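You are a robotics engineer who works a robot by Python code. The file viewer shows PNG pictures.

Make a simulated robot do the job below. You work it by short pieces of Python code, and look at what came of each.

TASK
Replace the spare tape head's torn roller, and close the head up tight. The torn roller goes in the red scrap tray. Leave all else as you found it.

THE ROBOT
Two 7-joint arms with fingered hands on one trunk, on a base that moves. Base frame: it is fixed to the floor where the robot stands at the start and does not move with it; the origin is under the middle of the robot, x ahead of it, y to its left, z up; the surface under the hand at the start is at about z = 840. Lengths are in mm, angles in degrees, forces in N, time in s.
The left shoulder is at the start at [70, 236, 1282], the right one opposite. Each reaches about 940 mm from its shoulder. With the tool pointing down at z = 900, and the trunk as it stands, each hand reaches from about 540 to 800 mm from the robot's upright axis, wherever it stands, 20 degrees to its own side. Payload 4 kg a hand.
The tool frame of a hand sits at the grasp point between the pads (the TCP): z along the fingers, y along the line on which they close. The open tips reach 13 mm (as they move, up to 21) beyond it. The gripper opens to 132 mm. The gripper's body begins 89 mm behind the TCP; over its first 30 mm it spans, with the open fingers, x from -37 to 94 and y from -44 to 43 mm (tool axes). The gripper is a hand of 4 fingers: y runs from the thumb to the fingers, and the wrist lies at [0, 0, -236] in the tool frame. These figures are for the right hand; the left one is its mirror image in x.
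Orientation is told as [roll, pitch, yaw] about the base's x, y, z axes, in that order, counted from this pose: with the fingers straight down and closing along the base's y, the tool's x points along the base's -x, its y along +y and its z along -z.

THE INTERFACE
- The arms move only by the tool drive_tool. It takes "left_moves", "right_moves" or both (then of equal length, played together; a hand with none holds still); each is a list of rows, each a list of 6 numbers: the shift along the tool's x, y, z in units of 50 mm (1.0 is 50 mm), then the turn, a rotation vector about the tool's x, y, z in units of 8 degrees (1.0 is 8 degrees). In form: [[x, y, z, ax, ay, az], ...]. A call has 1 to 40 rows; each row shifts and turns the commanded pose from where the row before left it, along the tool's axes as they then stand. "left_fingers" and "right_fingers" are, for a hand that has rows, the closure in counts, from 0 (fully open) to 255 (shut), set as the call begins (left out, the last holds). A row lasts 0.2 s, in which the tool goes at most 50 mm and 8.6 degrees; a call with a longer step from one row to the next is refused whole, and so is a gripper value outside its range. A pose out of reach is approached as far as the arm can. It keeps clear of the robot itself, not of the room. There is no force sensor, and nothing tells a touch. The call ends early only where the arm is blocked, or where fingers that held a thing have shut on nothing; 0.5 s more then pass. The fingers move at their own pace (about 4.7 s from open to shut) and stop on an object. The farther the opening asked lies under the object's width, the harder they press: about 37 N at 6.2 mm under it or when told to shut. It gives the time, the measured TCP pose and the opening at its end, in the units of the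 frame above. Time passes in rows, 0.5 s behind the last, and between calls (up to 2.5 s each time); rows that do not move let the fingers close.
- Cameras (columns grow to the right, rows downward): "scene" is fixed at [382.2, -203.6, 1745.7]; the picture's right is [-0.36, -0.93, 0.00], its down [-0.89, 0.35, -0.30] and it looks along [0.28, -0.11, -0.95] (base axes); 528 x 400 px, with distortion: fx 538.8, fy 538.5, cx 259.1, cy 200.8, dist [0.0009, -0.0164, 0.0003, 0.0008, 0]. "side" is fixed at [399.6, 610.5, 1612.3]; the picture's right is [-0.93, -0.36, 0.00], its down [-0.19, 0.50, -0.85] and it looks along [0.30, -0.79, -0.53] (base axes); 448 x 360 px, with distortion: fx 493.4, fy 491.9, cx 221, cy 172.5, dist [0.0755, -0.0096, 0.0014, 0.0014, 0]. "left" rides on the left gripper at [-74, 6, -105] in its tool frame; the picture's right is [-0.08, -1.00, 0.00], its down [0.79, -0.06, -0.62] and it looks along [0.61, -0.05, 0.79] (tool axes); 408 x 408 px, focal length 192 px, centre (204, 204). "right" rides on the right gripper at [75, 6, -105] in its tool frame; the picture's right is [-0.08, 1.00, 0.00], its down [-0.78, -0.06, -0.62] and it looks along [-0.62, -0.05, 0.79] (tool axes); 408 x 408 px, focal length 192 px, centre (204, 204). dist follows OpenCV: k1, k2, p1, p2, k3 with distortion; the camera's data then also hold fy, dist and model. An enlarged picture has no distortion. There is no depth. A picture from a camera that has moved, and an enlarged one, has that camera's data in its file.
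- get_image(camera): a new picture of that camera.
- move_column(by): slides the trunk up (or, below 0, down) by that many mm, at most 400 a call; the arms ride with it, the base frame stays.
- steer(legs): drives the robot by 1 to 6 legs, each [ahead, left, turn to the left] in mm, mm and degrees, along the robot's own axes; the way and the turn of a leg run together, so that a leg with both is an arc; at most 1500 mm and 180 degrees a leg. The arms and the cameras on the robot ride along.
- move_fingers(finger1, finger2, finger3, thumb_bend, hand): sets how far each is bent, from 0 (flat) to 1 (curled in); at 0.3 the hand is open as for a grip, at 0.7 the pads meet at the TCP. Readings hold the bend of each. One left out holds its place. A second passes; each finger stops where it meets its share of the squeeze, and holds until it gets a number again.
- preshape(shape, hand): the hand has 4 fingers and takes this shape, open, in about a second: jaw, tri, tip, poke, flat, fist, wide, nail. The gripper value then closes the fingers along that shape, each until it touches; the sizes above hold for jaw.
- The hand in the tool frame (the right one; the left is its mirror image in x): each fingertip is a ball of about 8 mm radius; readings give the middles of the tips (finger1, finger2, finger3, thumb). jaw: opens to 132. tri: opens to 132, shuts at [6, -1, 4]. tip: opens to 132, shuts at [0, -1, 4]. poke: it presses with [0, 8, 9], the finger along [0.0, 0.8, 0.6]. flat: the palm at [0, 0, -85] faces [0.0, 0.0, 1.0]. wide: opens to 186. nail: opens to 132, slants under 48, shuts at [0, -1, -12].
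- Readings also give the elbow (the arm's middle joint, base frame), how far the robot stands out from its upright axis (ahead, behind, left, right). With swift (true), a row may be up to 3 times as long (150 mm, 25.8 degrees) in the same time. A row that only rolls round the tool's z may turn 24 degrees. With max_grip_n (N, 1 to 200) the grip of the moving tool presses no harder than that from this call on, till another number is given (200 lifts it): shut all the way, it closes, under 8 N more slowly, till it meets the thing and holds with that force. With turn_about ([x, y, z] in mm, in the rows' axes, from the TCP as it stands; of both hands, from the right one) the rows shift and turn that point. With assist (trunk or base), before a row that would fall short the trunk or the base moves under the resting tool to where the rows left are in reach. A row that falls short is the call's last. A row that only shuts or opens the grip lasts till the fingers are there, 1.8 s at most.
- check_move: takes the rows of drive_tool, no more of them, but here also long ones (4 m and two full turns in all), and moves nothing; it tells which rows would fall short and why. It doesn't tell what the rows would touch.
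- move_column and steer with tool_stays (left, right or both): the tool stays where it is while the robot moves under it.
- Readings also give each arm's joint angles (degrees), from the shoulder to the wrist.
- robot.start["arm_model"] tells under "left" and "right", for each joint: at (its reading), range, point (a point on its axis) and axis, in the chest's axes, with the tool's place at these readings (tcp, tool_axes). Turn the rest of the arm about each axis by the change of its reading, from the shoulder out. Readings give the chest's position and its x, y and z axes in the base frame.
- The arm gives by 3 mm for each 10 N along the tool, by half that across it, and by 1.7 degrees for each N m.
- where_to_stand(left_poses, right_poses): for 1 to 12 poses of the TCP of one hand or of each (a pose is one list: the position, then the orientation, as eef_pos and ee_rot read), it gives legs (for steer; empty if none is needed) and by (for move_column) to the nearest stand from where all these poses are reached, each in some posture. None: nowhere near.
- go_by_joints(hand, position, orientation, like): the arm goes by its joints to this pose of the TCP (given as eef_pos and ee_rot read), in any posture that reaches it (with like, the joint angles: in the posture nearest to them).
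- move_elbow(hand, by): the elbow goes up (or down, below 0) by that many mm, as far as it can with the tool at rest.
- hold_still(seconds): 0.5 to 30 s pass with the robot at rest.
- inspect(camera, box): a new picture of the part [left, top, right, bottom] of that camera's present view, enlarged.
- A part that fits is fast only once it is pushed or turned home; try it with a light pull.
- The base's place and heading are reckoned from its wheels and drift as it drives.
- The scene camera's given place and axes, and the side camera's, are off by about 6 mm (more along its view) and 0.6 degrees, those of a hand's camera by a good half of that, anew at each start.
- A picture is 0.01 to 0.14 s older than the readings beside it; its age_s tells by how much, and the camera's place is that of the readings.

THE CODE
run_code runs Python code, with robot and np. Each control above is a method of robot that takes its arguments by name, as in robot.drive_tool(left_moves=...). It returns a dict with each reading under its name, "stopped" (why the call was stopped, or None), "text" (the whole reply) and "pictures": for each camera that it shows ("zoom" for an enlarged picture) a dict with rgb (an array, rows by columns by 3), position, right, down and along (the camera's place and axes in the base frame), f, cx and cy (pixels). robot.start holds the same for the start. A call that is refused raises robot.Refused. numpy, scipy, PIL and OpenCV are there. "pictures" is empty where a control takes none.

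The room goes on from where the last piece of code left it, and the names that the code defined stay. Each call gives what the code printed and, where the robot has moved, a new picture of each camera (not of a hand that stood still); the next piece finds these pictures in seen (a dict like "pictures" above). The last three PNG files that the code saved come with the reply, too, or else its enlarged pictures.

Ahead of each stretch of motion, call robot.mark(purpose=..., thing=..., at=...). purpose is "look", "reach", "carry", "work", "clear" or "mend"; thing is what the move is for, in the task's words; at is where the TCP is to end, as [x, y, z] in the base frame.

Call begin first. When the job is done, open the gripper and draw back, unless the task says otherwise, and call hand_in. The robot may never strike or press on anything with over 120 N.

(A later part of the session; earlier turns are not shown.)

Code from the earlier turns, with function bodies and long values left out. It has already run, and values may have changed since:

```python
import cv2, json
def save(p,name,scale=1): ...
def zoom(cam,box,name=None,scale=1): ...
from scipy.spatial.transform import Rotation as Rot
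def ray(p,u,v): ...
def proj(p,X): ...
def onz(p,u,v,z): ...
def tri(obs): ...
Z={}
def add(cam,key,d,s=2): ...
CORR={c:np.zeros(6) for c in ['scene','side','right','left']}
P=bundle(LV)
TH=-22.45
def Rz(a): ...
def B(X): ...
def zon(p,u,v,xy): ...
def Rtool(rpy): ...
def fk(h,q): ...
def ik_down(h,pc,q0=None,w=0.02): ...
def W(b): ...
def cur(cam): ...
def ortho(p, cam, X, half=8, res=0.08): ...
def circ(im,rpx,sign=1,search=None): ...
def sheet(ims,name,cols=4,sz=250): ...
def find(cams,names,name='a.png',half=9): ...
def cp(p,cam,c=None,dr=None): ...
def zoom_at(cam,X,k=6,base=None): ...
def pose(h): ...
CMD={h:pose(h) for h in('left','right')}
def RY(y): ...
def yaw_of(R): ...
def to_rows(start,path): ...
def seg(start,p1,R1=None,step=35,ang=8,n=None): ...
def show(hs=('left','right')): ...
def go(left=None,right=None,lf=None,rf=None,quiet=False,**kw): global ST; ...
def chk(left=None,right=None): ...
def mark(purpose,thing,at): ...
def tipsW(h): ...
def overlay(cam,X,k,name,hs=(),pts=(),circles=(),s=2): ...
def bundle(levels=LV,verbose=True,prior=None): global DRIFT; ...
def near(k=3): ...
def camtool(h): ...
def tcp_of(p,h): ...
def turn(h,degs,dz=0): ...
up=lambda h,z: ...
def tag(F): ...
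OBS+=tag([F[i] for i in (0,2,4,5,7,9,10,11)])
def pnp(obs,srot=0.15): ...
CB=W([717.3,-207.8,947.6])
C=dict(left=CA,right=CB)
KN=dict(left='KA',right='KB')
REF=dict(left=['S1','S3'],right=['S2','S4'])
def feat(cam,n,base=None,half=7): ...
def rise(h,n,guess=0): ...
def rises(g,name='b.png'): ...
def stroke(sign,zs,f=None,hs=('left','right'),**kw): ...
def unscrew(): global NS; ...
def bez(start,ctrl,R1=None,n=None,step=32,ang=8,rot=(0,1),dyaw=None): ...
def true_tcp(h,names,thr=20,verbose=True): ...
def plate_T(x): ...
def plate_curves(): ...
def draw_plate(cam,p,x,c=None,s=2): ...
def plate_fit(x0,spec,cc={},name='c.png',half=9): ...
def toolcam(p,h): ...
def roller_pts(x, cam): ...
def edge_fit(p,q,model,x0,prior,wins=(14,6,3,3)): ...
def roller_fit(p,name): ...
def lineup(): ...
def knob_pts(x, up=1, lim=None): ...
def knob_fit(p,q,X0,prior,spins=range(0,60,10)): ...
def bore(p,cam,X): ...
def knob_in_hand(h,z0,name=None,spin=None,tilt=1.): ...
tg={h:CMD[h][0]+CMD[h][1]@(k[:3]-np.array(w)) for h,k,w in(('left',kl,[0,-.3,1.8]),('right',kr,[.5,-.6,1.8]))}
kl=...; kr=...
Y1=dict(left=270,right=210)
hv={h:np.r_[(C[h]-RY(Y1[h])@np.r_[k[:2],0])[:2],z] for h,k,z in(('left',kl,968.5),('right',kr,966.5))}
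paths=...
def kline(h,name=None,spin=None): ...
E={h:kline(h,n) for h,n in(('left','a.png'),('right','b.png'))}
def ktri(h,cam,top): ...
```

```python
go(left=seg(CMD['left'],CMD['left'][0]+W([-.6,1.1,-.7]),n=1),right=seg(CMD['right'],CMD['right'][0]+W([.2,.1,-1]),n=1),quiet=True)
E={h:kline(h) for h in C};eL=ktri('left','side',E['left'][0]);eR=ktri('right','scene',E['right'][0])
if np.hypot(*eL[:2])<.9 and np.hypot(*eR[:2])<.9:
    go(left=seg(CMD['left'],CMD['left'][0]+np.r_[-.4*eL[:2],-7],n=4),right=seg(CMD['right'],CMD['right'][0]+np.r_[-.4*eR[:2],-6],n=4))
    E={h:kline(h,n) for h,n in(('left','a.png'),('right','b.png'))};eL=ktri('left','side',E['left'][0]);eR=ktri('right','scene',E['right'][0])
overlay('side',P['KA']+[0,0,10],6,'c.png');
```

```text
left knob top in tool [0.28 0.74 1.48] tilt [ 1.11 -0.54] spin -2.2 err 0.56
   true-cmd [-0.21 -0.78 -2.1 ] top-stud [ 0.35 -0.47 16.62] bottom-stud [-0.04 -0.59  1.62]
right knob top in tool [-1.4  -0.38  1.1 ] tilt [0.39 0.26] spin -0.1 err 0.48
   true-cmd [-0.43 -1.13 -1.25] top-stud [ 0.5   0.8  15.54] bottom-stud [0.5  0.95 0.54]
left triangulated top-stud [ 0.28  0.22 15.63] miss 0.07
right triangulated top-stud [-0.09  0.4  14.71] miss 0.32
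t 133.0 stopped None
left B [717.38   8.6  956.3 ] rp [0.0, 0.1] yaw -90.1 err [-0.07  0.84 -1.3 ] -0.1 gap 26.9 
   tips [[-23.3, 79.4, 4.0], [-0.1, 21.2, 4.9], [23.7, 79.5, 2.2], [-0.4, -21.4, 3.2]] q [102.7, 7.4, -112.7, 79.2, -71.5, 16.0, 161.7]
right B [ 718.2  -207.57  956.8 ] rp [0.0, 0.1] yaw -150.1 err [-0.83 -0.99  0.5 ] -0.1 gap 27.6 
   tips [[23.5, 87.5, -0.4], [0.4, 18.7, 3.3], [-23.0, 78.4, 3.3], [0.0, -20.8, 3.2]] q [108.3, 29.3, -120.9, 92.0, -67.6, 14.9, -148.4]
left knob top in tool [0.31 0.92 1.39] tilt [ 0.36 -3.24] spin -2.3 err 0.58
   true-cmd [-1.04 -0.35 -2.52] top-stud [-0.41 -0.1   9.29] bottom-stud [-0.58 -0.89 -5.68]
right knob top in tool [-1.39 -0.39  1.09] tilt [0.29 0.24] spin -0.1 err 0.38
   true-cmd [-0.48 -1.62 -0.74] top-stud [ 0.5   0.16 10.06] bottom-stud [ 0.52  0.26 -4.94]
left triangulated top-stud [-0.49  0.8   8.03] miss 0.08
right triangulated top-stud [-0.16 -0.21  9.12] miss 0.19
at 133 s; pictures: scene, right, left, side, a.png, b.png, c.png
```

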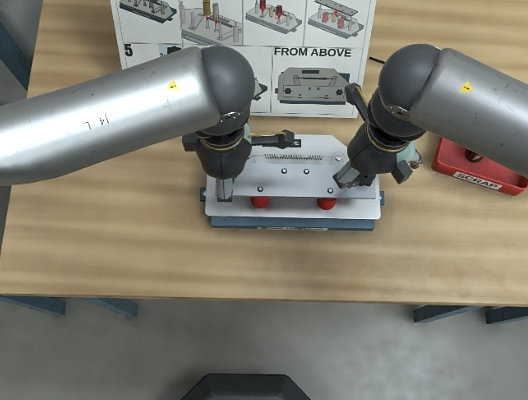

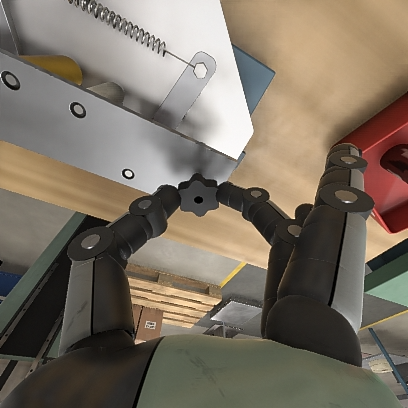

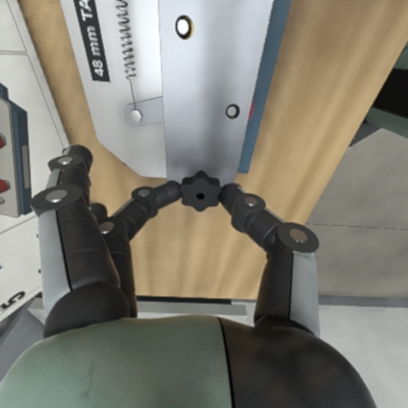

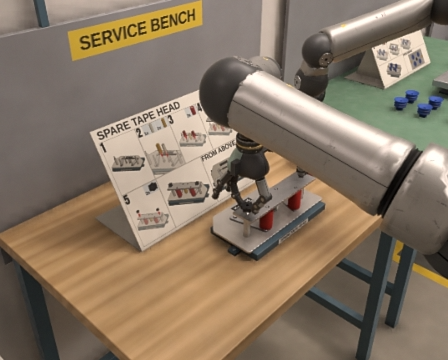

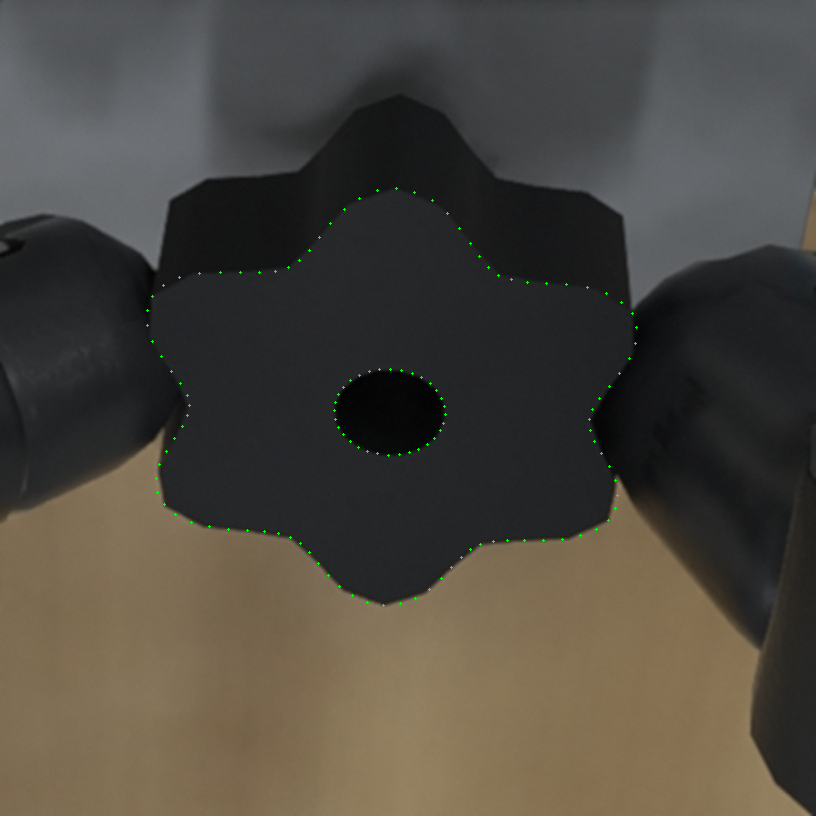

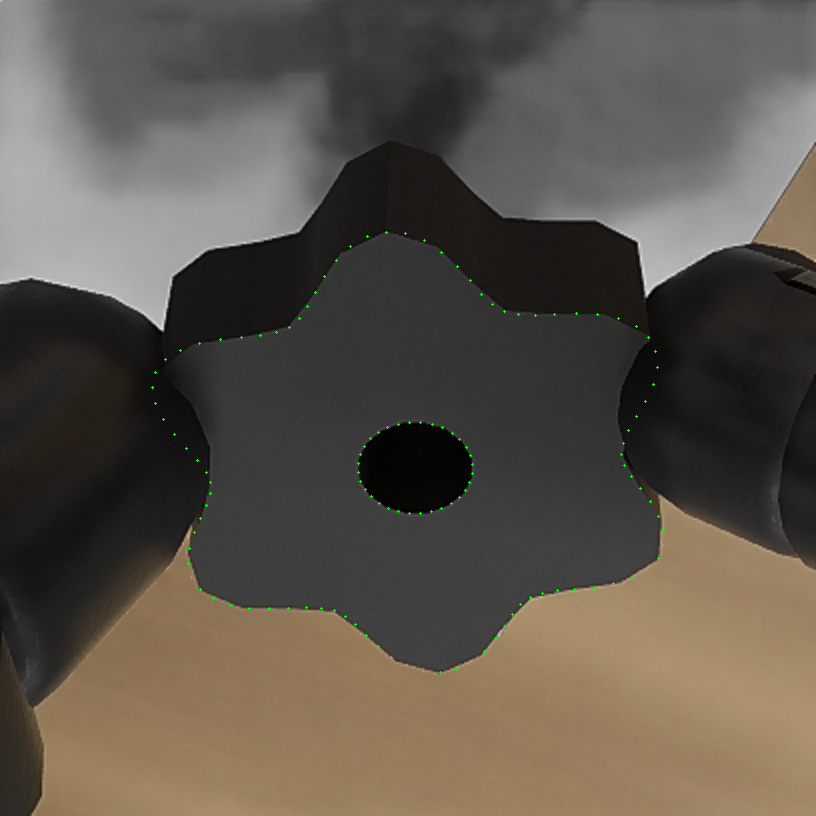

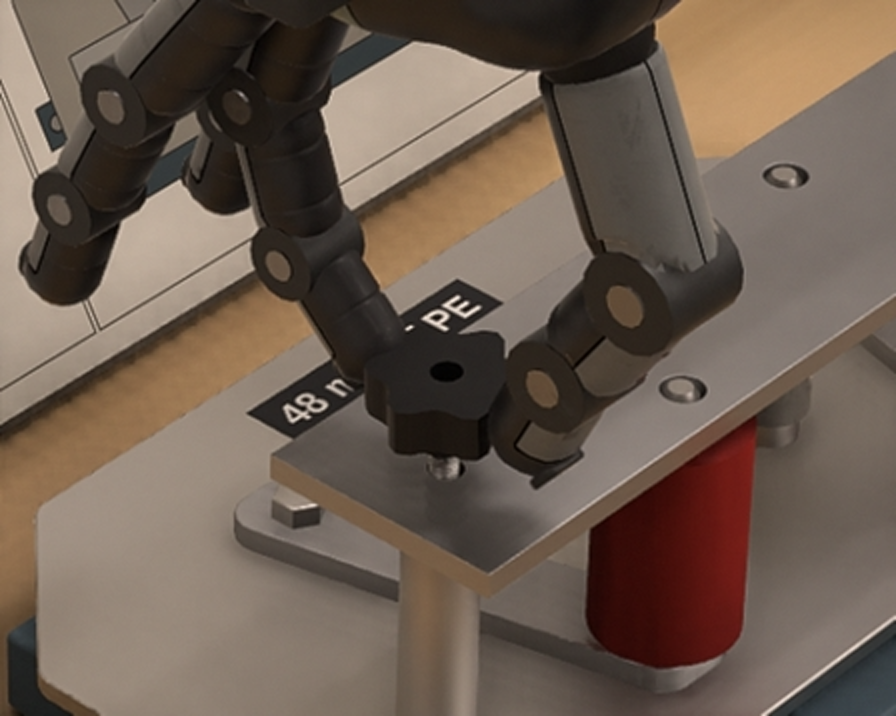

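```python
go(left=seg(CMD['left'],CMD['left'][0]+W([.4,-.5,-5.8]),n=3),right=seg(CMD['right'],CMD['right'][0]+W([.1,.1,-6.9]),n=3))
E={h:kline(h,n) for h,n in(('left','a.png'),('right','b.png'))};eL=ktri('left','side',E['left'][0]);eR=ktri('right','scene',E['right'][0])
rises(4,'c.png')
```

```text
t 133.8 stopped None
left B [717.89   7.63 951.6 ] rp [0.0, 0.0] yaw -90.1 err [ 0.04  0.36 -0.2 ] -0.1 gap 27.1 
   tips [[-23.3, 79.4, 4.0], [-0.1, 21.2, 4.9], [23.7, 79.5, 2.2], [-0.4, -21.4, 3.2]] q [102.2, 7.2, -112.9, 78.8, -71.2, 15.6, 161.6]
right B [ 718.98 -207.89  951.7 ] rp [0.0, 0.2] yaw -150.1 err [-0.15 -1.42  2.3 ] -0.1 gap 27.6 
   tips [[23.5, 87.5, -0.4], [0.4, 18.7, 3.3], [-23.0, 78.4, 3.3], [0.0, -20.8, 3.2]] q [107.7, 29.3, -121.0, 91.8, -67.2, 14.4, -148.5]
left knob top in tool [0.16 0.96 1.13] tilt [-0.06 -0.61] spin -2.3 err 0.5
   true-cmd [-0.97 -0.42 -1.36] top-stud [ 0.1  -0.82  4.91] bottom-stud [  0.05  -0.95 -10.09]
right knob top in tool [-1.22 -0.42  0.68] tilt [-0.02  0.12] spin -0.1 err 0.43
   true-cmd [-0.33 -1.7   0.82] top-stud [0.87 0.29 5.13] bottom-stud [ 0.91  0.34 -9.87]
left triangulated top-stud [ 0.06 -0.03  3.83] miss 0.0
right triangulated top-stud [-2.76 -2.89  0.1 ] miss 3.33
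expected 4 rise 3.56 4.17
at 134 s; pictures: scene, right, left, side, a.png, b.png, c.png
```

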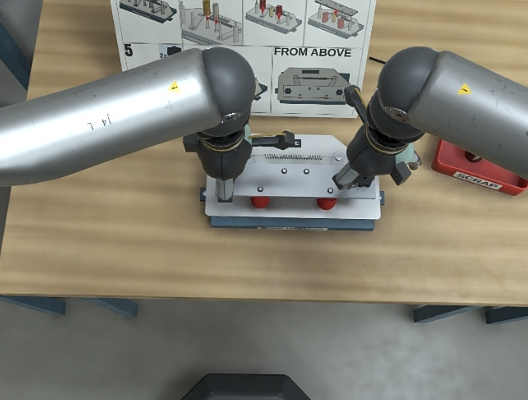

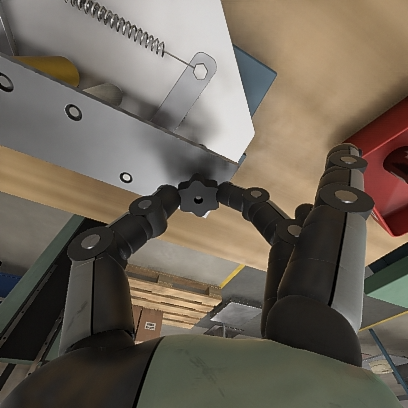

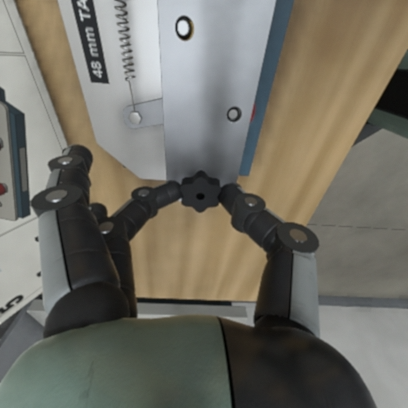

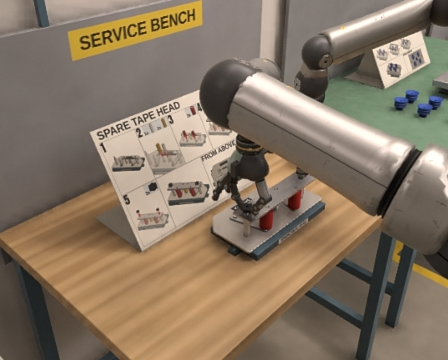

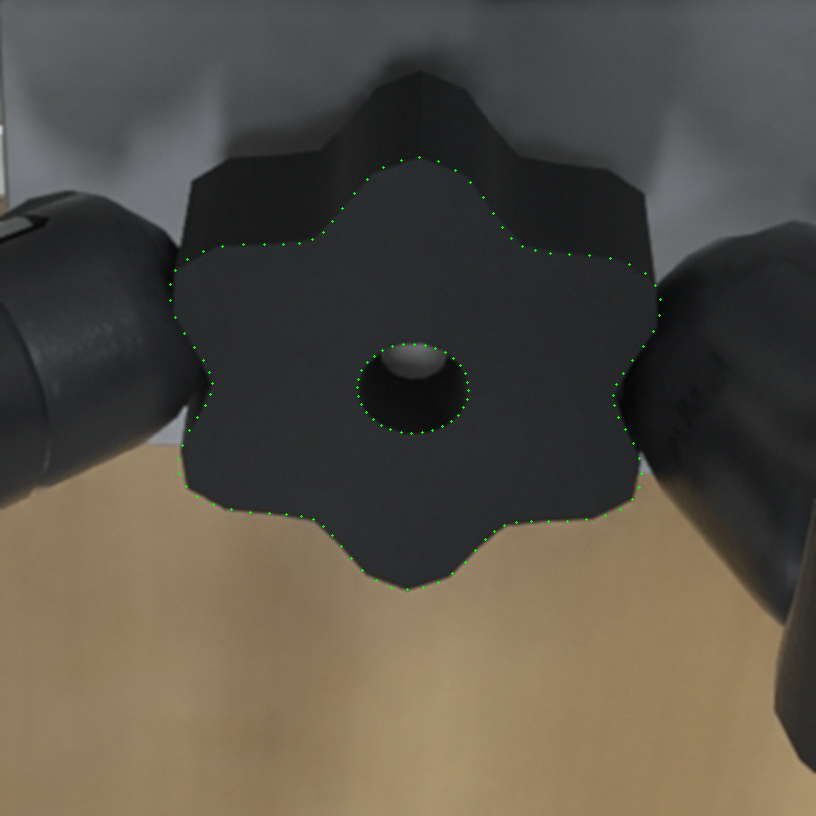

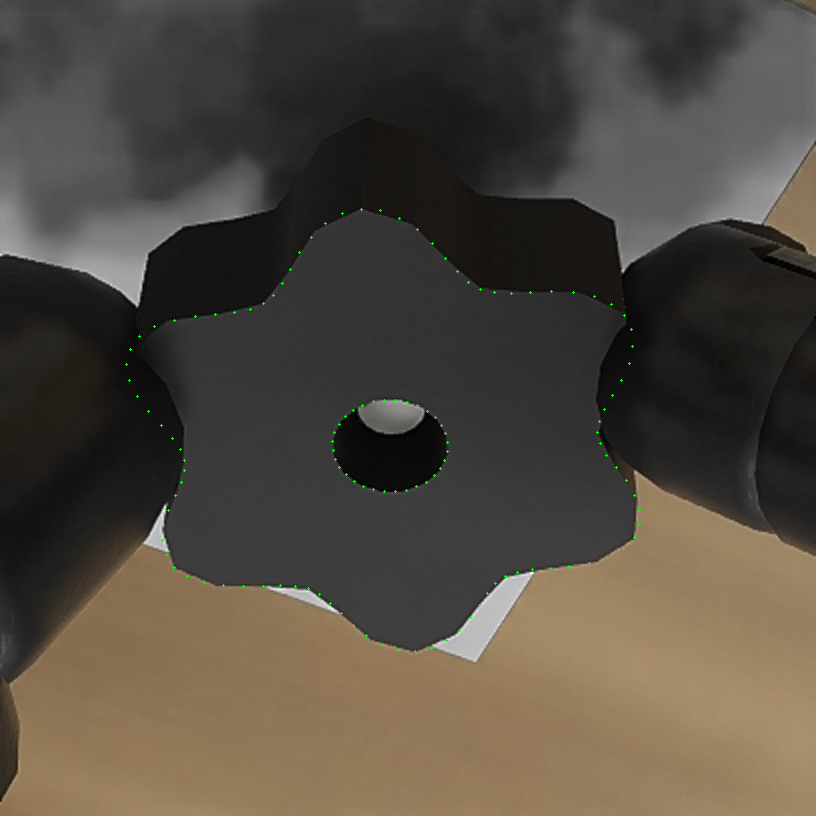

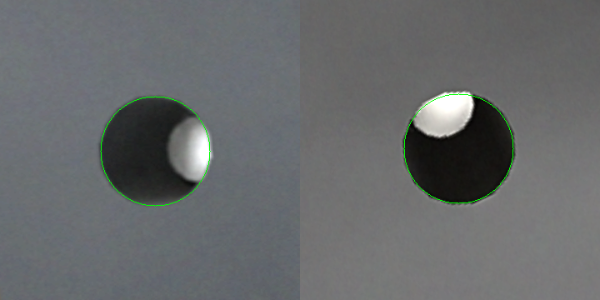

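```python
def turn_ax(h,degs,off,dz):
    p,R=CMD[h];ax=p+R@np.r_[off,0];c=np.cumsum(degs)
    return [(ax+Rz(a)@(p-ax)+[0,0,dz*a/c[-1]],Rz(a)@R) for a in c]
d=-np.full(36,300/36)
mark('work','knobs of the tape head',CB+[0,0,2])
go(left=turn_ax('left',d,[.9,.9],-.8),right=turn_ax('right',d,[-1.9,-.4],-.8))
rises(3.17,'c.png');overlay('left',P['KA'],4,'a.png');overlay('right',P['KB'],4,'b.png');
```

```text
t 141.3 stopped None
left B [719.69   6.96 949.5 ] rp [0.2, 0.2] yaw -29.9 err [ 0.6   0.02 -1.5 ] 0.1 gap 26.2 
   tips [[-23.8, 78.3, 4.5], [0.3, 19.6, 4.5], [23.1, 76.1, 2.8], [0.6, -20.5, 3.1]] q [112.0, 1.9, -130.1, 82.5, -53.5, 26.5, -128.6]
right B [ 717.27 -204.81  949.6 ] rp [0.1, 0.2] yaw -90.1 err [-0.41  0.37  1.  ] -0.1 gap 26.7 
   tips [[23.5, 87.5, -0.4], [0.4, 18.7, 3.3], [-23.3, 77.3, 3.0], [0.0, -20.8, 3.2]] q [103.3, 30.9, -114.0, 90.9, -72.5, 11.0, 149.5]
expected 3.17 rise 2.82 4.92
at 141 s; pictures: scene, right, left, side, c.png, a.png, b.png
```

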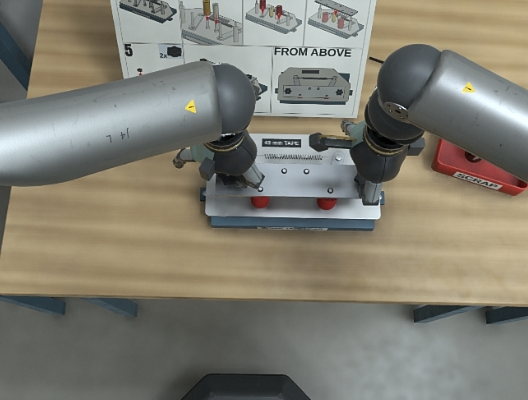

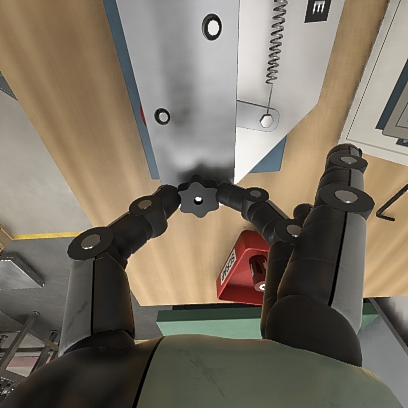

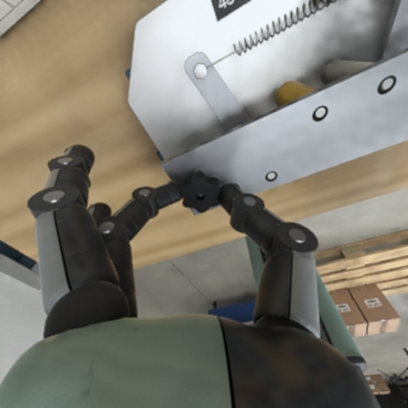

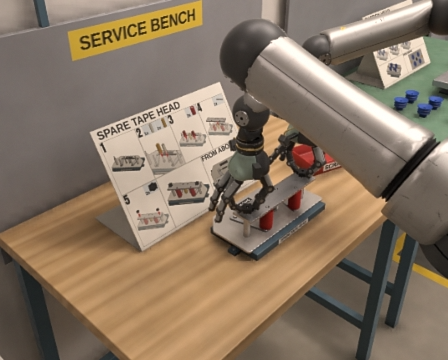

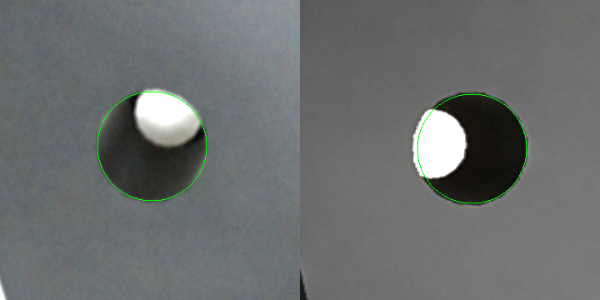

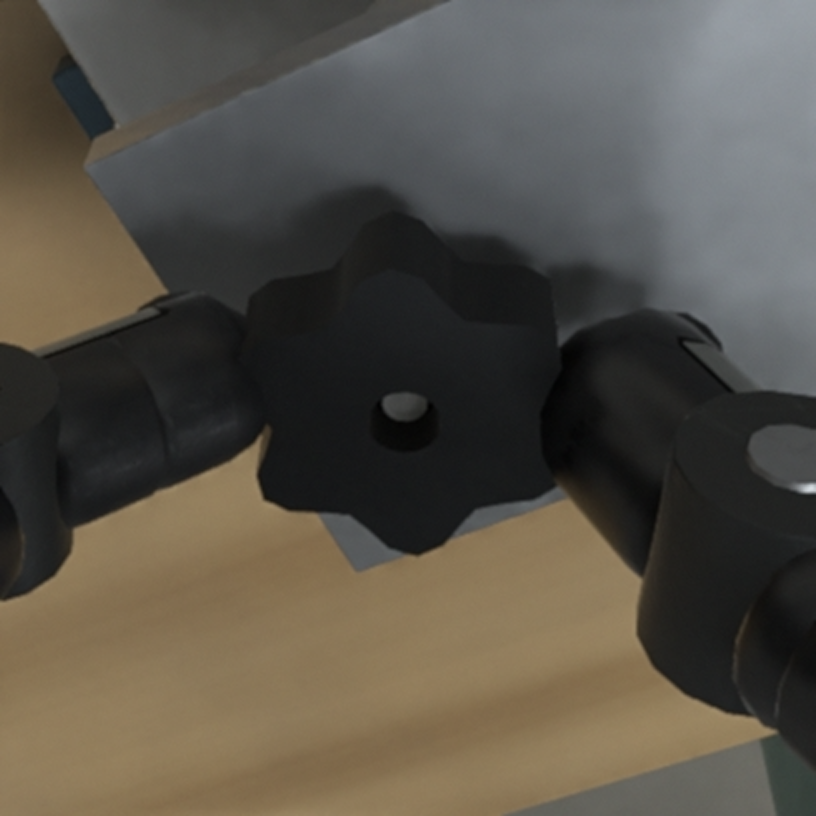

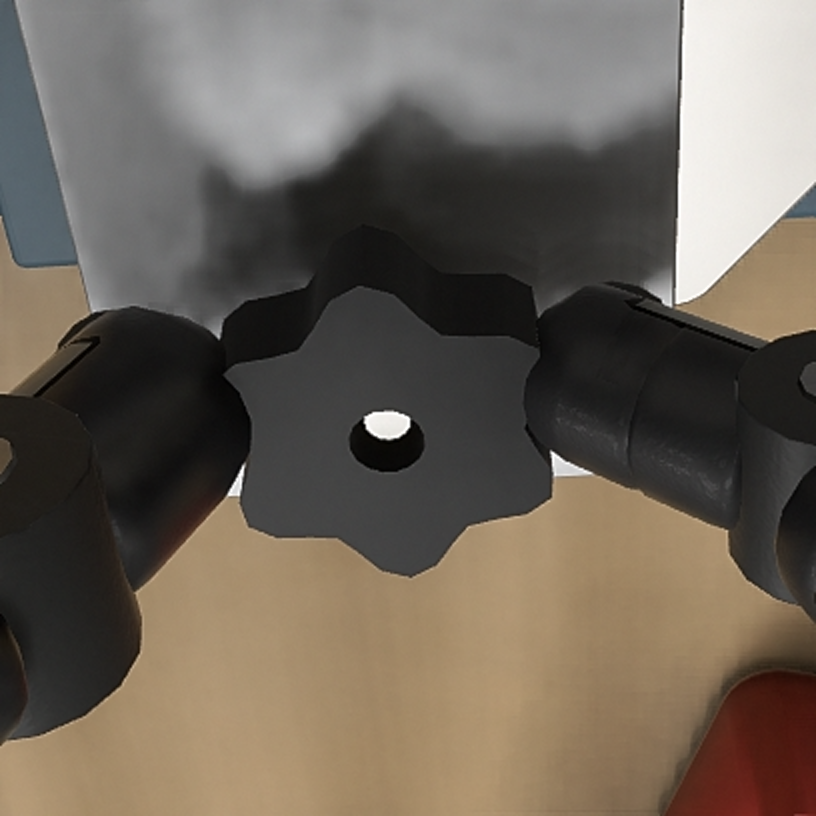

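```python
def rise2(h):
    n=KN[h];p=zoom_at(h,P[n],6);q=cp(p,h);im,pts=ortho(p,h,P[n],9,0.05)
    m=np.median(im);g0=im.astype(float).mean(2)*(90/max(1,m));g=np.repeat(g0[...,None],3,2)
    br=cv2.dilate((g0>125).astype(np.uint8),np.ones((9,9),np.uint8))>0;g[br]=np.percentile(g0,2)+10;g=np.clip(g,0,110).astype(np.uint8)
    j,i,s=circ(g,3.36/.05,-1);X=pts[i,j];v=X-q['position'];u=np.r_[v[:2],0]/np.hypot(*v[:2]);ub=B(u)
    ss=np.arange(-3.2,3.0,.02);pr=cv2.remap(g0.astype('f4'),(j-ss*ub[1]/.05).astype('f4')[None],(i-ss*ub[0]/.05).astype('f4')[None],cv2.INTER_LINEAR)[0]
    dd=pr[:-10]-pr[10:];e=ss[5+dd.argmax()];hgt=(2.07-e)*-v[2]/np.hypot(*v[:2])
    im=np.clip(im.astype(float)*(70/m),0,255).astype(np.uint8);cv2.circle(im,(int(j),int(i)),67,(0,255,0),1);cv2.circle(im,(int(j-(e-2.07)*ub[1]/.05),int(i-(e-2.07)*ub[0]/.05)),41,(255,0,0),1)
    return hgt,im
def spin_of(h,r):
    # lobe direction from the outline of the top face, bench frame
    X=P[KN[h]]+[0,0,r];p=zoom_at(h,X,6);q=cp(p,h);im,pts=ortho(p,h,X,9,.06)
    m=np.median(im);g=im.astype(float)*90/m;g[cv2.dilate((g.mean(2)>125).astype(np.uint8),np.ones((7,7),np.uint8))>0]=np.percentile(g,2)+10
    j,i,s=circ(np.clip(g,0,110).astype(np.uint8),3.3/.06,-1);X=pts[i,j]
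    I=np.log(cv2.GaussianBlur(np.asarray(p['rgb']).astype('f4'),(0,0),1.2)+8);G=np.sqrt((cv2.Sobel(I,-1,1,0)**2+cv2.Sobel(I,-1,0,1)**2).sum(2));G=cv2.GaussianBlur(np.minimum(G,.8),(0,0),1)
    sc=[]
    for s in range(60):
        uv=proj(q,knob_pts(np.r_[X,0,0,s])[0][:96])-.5;sc.append(cv2.remap(G,uv[None,:,0].astype('f4'),uv[None,:,1].astype('f4'),cv2.INTER_LINEAR).mean())
    x,e,v=edge_fit(p,q,knob_pts,np.r_[X,0,0,np.argmax(sc)],np.array([1,1,1,.3,.3,10]),wins=(5,3,3))
    t,R=tcp_of(p,h);lag=((x[5]-TH)-yaw_of(R)+30)%60-30
    return lag,(x[5]-TH)%60,v
RS={};LAG={}
def state(name='a.png'):
    ims=[]
    for h in C:
        RS[h],im=rise2(h);LAG[h],lobe,v=spin_of(h,RS[h]);ims+=[im,v];print(h,'height',round(RS[h],2),'knob ahead of hand (ccw)',round(LAG[h],1),'lobe',round(lobe,1))
    sheet(ims,name,2,420)
state()
```

```text
left height 3.17 knob ahead of hand (ccw) 8.0 lobe 38.0
right height 3.39 knob ahead of hand (ccw) 2.4 lobe 32.3
at 141 s; pictures: a.png
```

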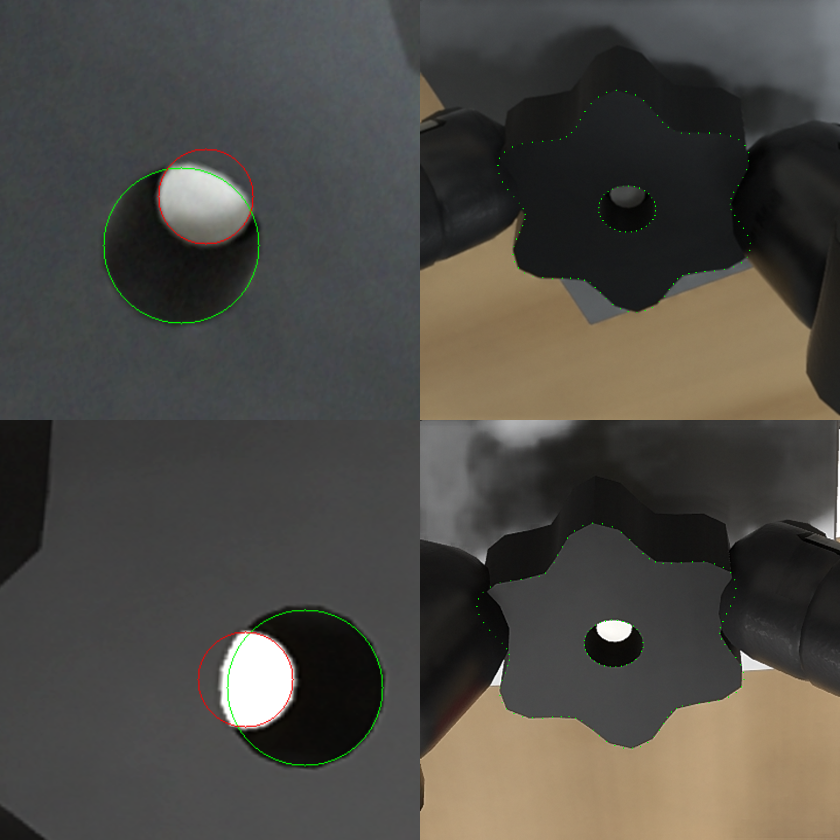

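```python
YAW=dict(left=-30.,right=-90.);YMAX=dict(left=274,right=225);YEND=dict(left=-38.,right=-92.)
def roll_to(ys,zs,f=None,first=False,**kw):
    paths={}
    n=max(int(np.ceil((abs(ys[h]-YAW[h])-8)/23.8+.5)) for h in ys)
    for h in ys:
        dy=ys[h]-YAW[h];s=np.sign(dy);w=np.ones(n);w[-1 if first else 0]=.5;d=w/w.sum()*(dy-8*s);pth=[CMD[h]] if f else [];R=CMD[h][1];tgt=C[h]+[0,0,zs[h]]
        if first: pth+=[(tgt,Rz(8*s+a)@R) for a in np.r_[0,np.cumsum(d)]]
        else: pth+=[(CMD[h][0],Rz(a)@R) for a in np.cumsum(d)]+[(tgt,Rz(dy)@R)]
        paths[h]=pth
        if f: kw[h[0]+'f']=f
    YAW.update(ys);return go(**paths,**kw)
def next_yaw(h):
    y=YAW[h]+LAG[h]
    while y+60<=YMAX[h]+5: y+=60
    return min(y,YMAX[h])
def screw():
    mark('work','knobs of the tape head',CB+[0,0,RS['right']-.8])
    roll_to({h:next_yaw(h) for h in C},{h:RS[h]-.1 for h in C},172,first=True,quiet=True)
    roll_to(dict(YEND),{h:RS[h]-.9 for h in C},222);state()
for i in range(2):
    r0=dict(RS);screw()
    if any(abs(r0[h]-RS[h]-.84)>.35 for h in C): break
```

```text
t 150.2 stopped None
left B [718.91   6.75 949.1 ] rp [0.0, -0.2] yaw -37.9 err [ 0.01 -0.45 -1.67] 0.1 gap 26.5 
   tips [[-22.6, 78.6, 4.3], [-0.2, 18.7, 4.5], [23.2, 78.7, 4.3], [0.3, -20.8, 3.2]] q [112.7, 1.9, -131.0, 83.3, -52.0, 26.6, -135.8]
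right B [ 716.43 -207.22  950.9 ] rp [-0.1, 0.1] yaw -92.1 err [-0.87  0.58  0.81] -0.2 gap 23.9 
   tips [[23.1, 77.4, 3.5], [-0.5, 19.0, 4.5], [-22.9, 81.8, 2.5], [0.5, -22.3, 3.5]] q [103.4, 31.2, -114.1, 90.9, -72.5, 11.2, 151.2]
left height 2.31 knob ahead of hand (ccw) 9.1 lobe 31.1
right height 2.42 knob ahead of hand (ccw) 7.4 lobe 35.4
t 159.3 stopped None
left B [719.08   6.6  948.4 ] rp [0.0, 0.2] yaw -37.8 err [ 0.18 -0.6  -1.51] 0.3 gap 25.5 
   tips [[-23.2, 84.9, 2.1], [0.0, 20.5, 5.6], [22.6, 77.2, 3.9], [0.8, -21.5, 3.8]] q [111.3, 2.4, -129.0, 82.3, -54.7, 25.8, -137.1]
right B [ 715.75 -206.63  949.6 ] rp [-0.1, 0.0] yaw -92.0 err [-1.55  1.17  0.48] -0.1 gap 25.6 
   tips [[22.5, 77.4, 3.3], [-0.2, 20.1, 5.0], [-23.5, 78.5, 3.2], [0.1, -21.0, 3.3]] q [103.3, 31.1, -114.0, 90.9, -72.7, 10.8, 151.2]
left height 1.39 knob ahead of hand (ccw) 8.0 lobe 30.3
right height 1.5 knob ahead of hand (ccw) 7.0 lobe 35.1
at 159 s; pictures: scene, left, side, a.png
```

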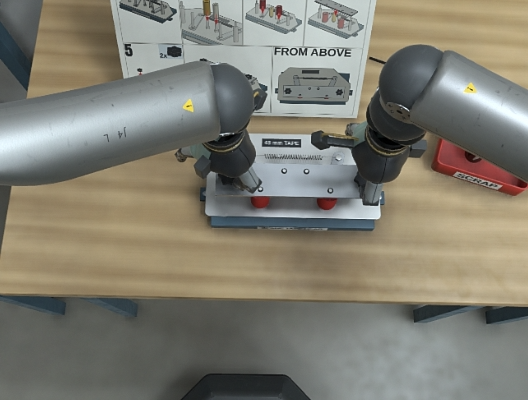

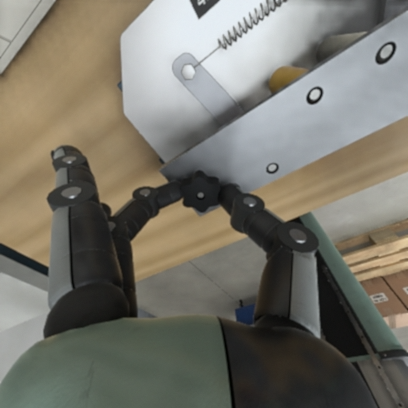

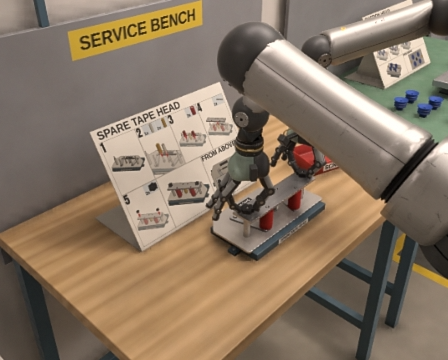

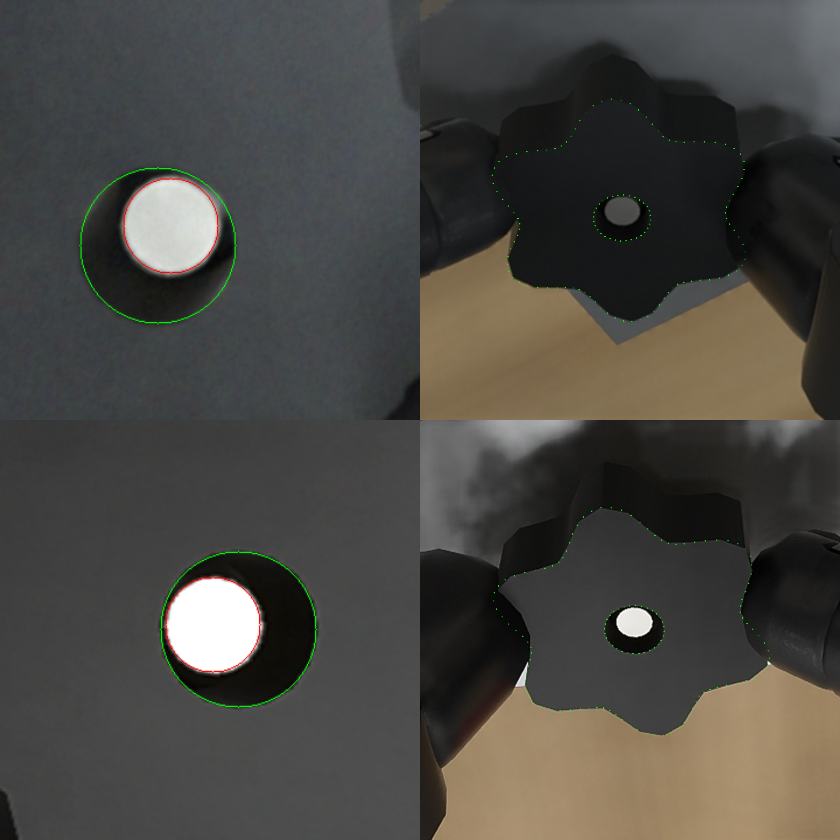

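```python
screw()
def rise3(h):
    n=KN[h];p=zoom_at(h,P[n],6);q=cp(p,h);im,pts=ortho(p,h,P[n],8,0.025)
    j,i,s=circ(im,2.08/.025,1);g=np.clip(im.astype(float)*(90/max(1,np.median(im))),0,110).astype(np.uint8)
    y,x=np.mgrid[:len(g),:len(g)];g[np.hypot(x-j,y-i)<2.4/.025]=int(np.percentile(g,3))
    j2,i2,s2=circ(g,3.35/.025,-1);d=pts[i2,j2]-pts[i,j];v=pts[i,j]-q['position']
    return (d[:2]@v[:2])/(v[:2]@v[:2])*-v[2]
print([rise3(h) for h in C])
# the same measure on the pictures from before the knobs were loosened
for o in OBS:
    if o[0] in C and o[2]==KN[o[0]] and not o[1].get('old'):
        h,p,n=o[:3];q=cp(p,h);im,pts=ortho(p,h,P[n],8,0.025);j,i,s=circ(im,2.08/.025,1);g=np.clip(im.astype(float)*(90/max(1,np.median(im))),0,110).astype(np.uint8)
        y,x=np.mgrid[:len(g),:len(g)];g[np.hypot(x-j,y-i)<2.4/.025]=int(np.percentile(g,3));j2,i2,s2=circ(g,3.35/.025,-1);d=pts[i2,j2]-pts[i,j];v=pts[i,j]-q['position']
        print(h,p['position'],round((d[:2]@v[:2])/(v[:2]@v[:2])*-v[2],2))
```

```text
t 168.2 stopped None
left B [719.85   7.35 947.8 ] rp [0.1, -0.1] yaw -38.1 err [ 0.95  0.15 -1.19] -0.0 gap 25.4 
   tips [[-22.6, 84.8, 0.4], [-0.2, 19.2, 5.0], [22.9, 83.8, 2.1], [-0.4, -20.7, 3.1]] q [111.8, 2.2, -129.7, 82.7, -53.9, 25.9, -136.9]
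right B [ 716.85 -208.23  948.4 ] rp [0.1, 0.1] yaw -92.2 err [-0.45 -0.43  0.2 ] -0.3 gap 26.3 
   tips [[23.4, 79.2, 3.0], [-0.1, 18.9, 3.9], [-23.0, 84.2, 2.1], [0.0, -22.4, 2.7]] q [104.1, 30.9, -115.5, 91.2, -71.5, 11.4, 151.8]
left height 0.54 knob ahead of hand (ccw) 7.2 lobe 29.2
right height 0.62 knob ahead of hand (ccw) 7.5 lobe 35.3
[np.float64(0.6184792586214755), np.float64(0.6290883540131269)]
right [ 292.3 -653.4 1182.6] -0.05
left [ 623.7 -325.1 1131. ] -0.13
left [ 714.9 -319.  1116. ] -0.15
right [ 539.1 -404.2 1163.8] -0.2
left [ 716.8 -322.4 1074.3] -0.23
right [ 615.5 -402.2 1076. ] -0.09
left [ 640.  -337.9 1062.1] 0.79
right [ 655.2 -466.1 1062.7] 0.75
left [ 648.9 -194.9 1063.4] 0.74
right [ 517.5 -508.7 1063.1] 0.81
at 168 s; pictures: scene, side, a.png
```

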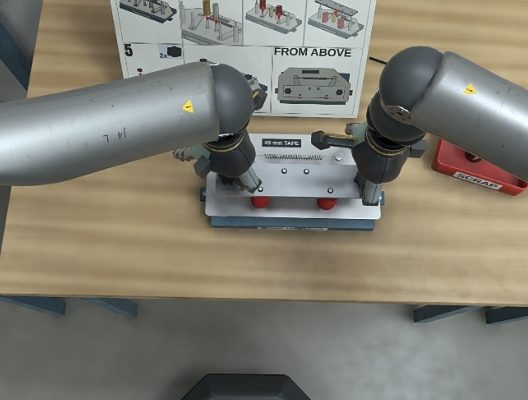

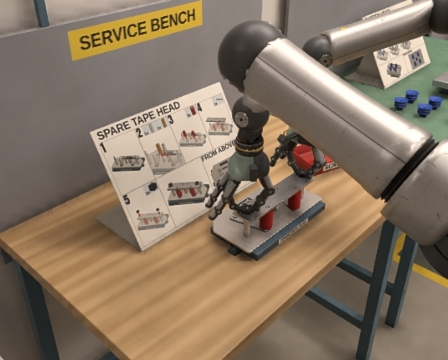

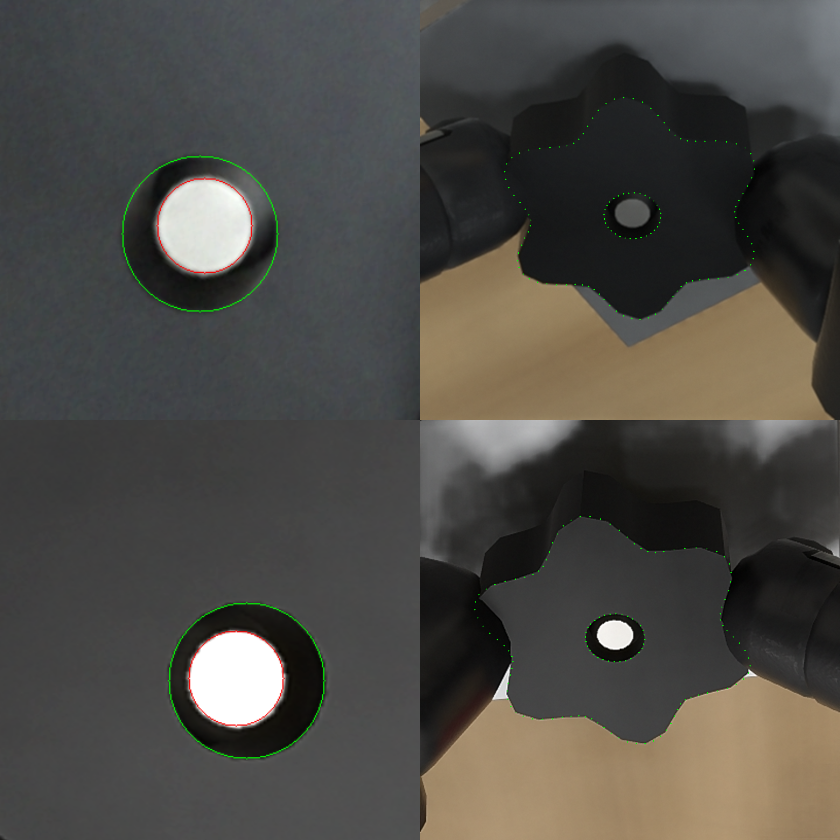

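```python
mark('work','knobs of the tape head',CB)
roll_to({h:next_yaw(h) for h in C},{h:.5 for h in C},172,first=True,quiet=True)
YS=dict(YAW);print(YS)
roll_to({h:YS[h]-245 for h in C},{h:0 for h in C},235,max_grip_n=37);state();print([round(rise3(h),2) for h in C])
```

```text
{'left': np.float64(269.2363144004876), 'right': np.float64(215.4572023624847)}
t 176.9 stopped None
left B [720.37   8.43 946.9 ] rp [0.0, -0.2] yaw 24.6 err [ 1.47  1.23 -1.6 ] 0.3 gap 25.7 
   tips [[-22.9, 77.8, 3.9], [-0.2, 19.6, 4.3], [23.5, 77.6, 4.0], [0.1, -20.7, 2.1]] q [110.9, 2.7, -128.7, 82.3, -54.9, 25.0, -75.2]
right B [ 715.26 -207.27  946.9 ] rp [-0.2, 0.4] yaw -29.4 err [-2.04  0.53 -0.7 ] 0.1 gap 26.5 
   tips [[22.9, 77.7, 4.0], [0.2, 18.2, 4.5], [-22.9, 77.7, 3.9], [0.0, -19.1, 2.1]] q [103.4, 31.0, -114.6, 91.1, -72.3, 11.2, 88.8]
left height -0.2 knob ahead of hand (ccw) 0.3 lobe 24.9
right height -0.09 knob ahead of hand (ccw) 0.5 lobe 31.2
[np.float64(-0.15), np.float64(-0.05)]
at 177 s; pictures: scene, right, left, side, a.png
```

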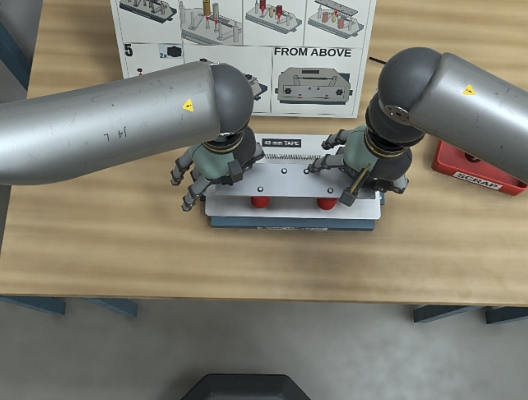

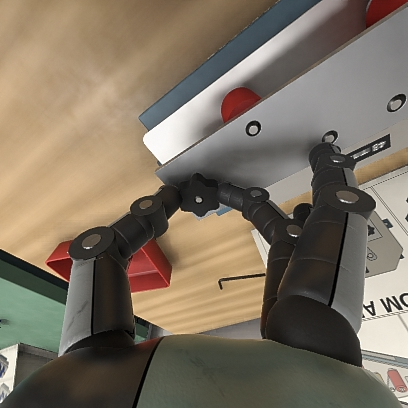

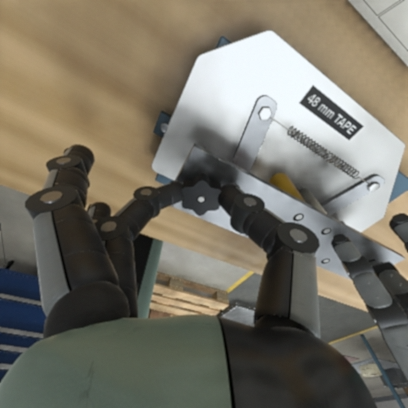

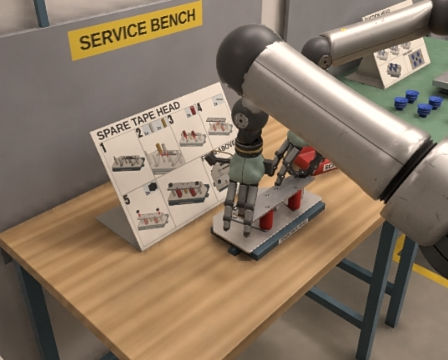

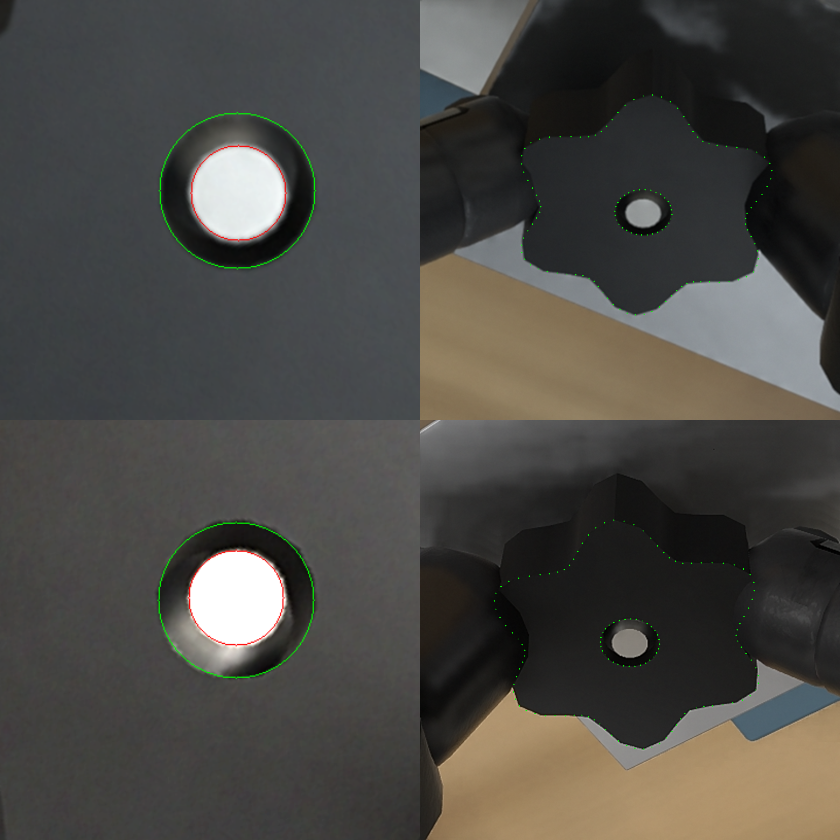

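```python
def tighten(deg,hs=('left','right')):
    n=int(np.ceil(deg/5));go(**{h:turn(h,-np.full(n,deg/n)) for h in hs})
    for h in hs: YAW[h]-=deg
    state();print([round(rise3(h),2) for h in C])
tighten(18)
```

```text
t 178.3 stopped None
left B [720.82   8.4  945.  ] rp [0.0, -0.3] yaw 6.8 err [ 1.92  1.2  -3.5 ] 0.6 gap 25.7 
   tips [[-22.9, 77.8, 3.9], [-0.2, 19.6, 4.3], [23.5, 77.6, 4.0], [0.1, -20.7, 2.1]] q [110.8, 2.8, -128.4, 82.4, -55.2, 24.7, -93.0]
right B [ 715.53 -206.61  947.  ] rp [-0.1, 0.4] yaw -47.1 err [-1.77  1.19 -0.6 ] 0.4 gap 26.5 
   tips [[22.9, 77.7, 4.0], [0.2, 18.2, 4.5], [-22.9, 77.7, 3.9], [0.0, -19.1, 2.1]] q [104.5, 30.7, -116.2, 91.5, -70.9, 12.1, 107.1]
left height -0.37 knob ahead of hand (ccw) 0.4 lobe 7.1
right height -0.04 knob ahead of hand (ccw) 0.4 lobe 13.2
[np.float64(-0.27), np.float64(-0.17)]
at 178 s; pictures: scene, right, left, side, a.png
```

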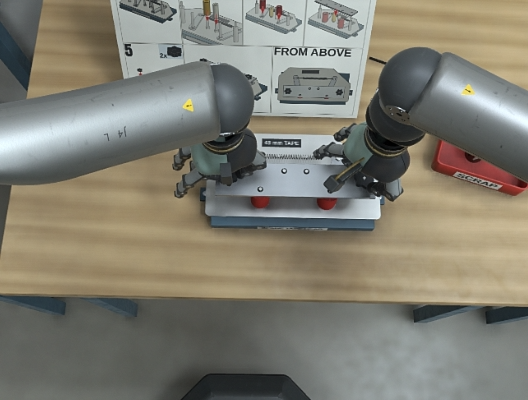

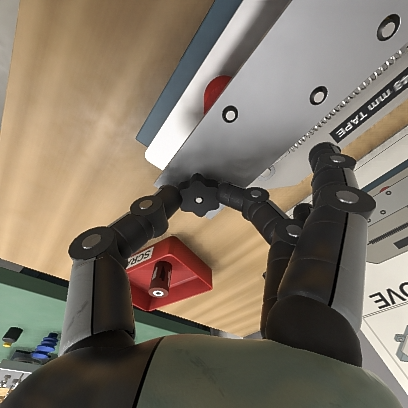

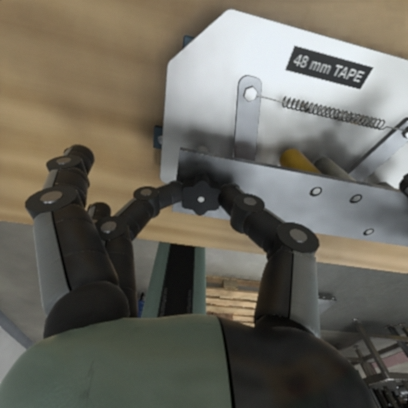

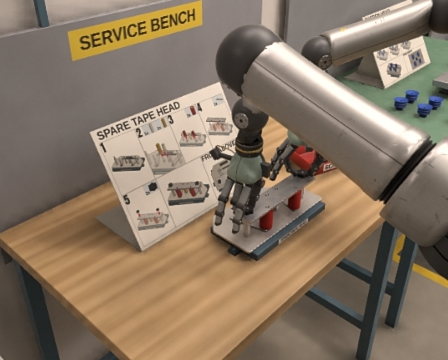

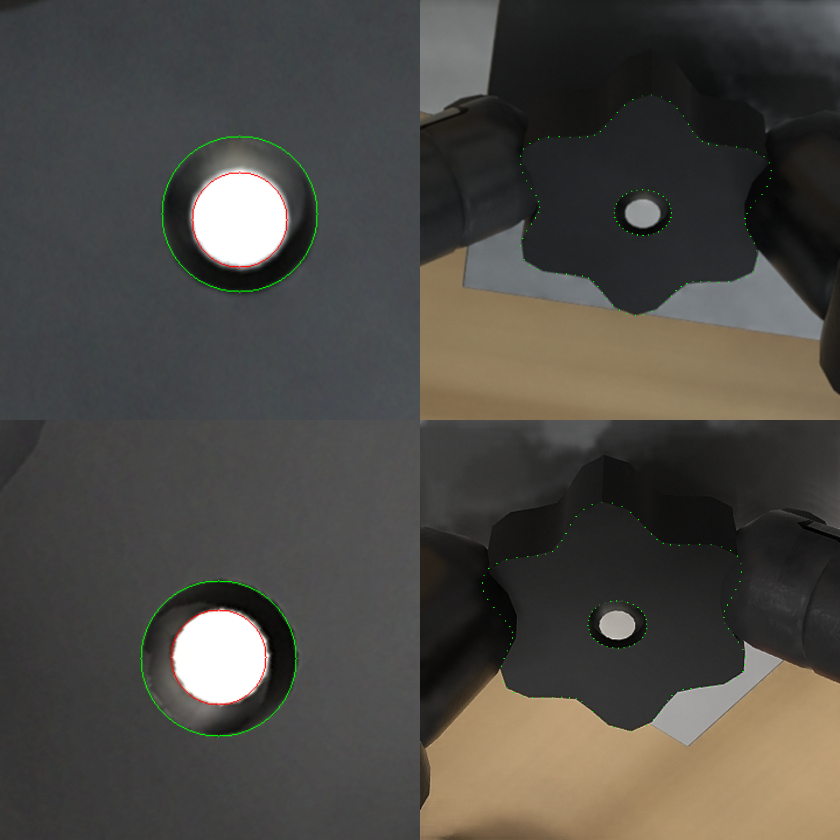

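```python
tighten(15)
```

```text
t 179.2 stopped None
left B [720.92   7.9  944.9 ] rp [0.0, -0.4] yaw -8.3 err [ 2.02  0.7  -3.6 ] 0.4 gap 25.6 
   tips [[-22.9, 77.8, 3.9], [-0.2, 19.6, 4.3], [23.5, 77.6, 4.0], [0.1, -20.7, 2.1]] q [110.9, 2.7, -128.7, 82.4, -54.9, 24.8, -107.9]
right B [ 716.17 -207.11  947.3 ] rp [-0.1, 0.3] yaw -62.2 err [-1.13  0.69 -0.3 ] 0.3 gap 26.5 
   tips [[22.9, 77.7, 4.0], [0.2, 18.2, 4.5], [-22.9, 77.7, 3.9], [0.0, -19.1, 2.1]] q [102.9, 31.3, -113.8, 91.0, -72.6, 10.8, 121.5]
left height -0.31 knob ahead of hand (ccw) 0.5 lobe 52.3
right height -0.09 knob ahead of hand (ccw) 0.8 lobe 58.6
[np.float64(-0.34), np.float64(-0.18)]
at 179 s; pictures: scene, right, left, side, a.png
```

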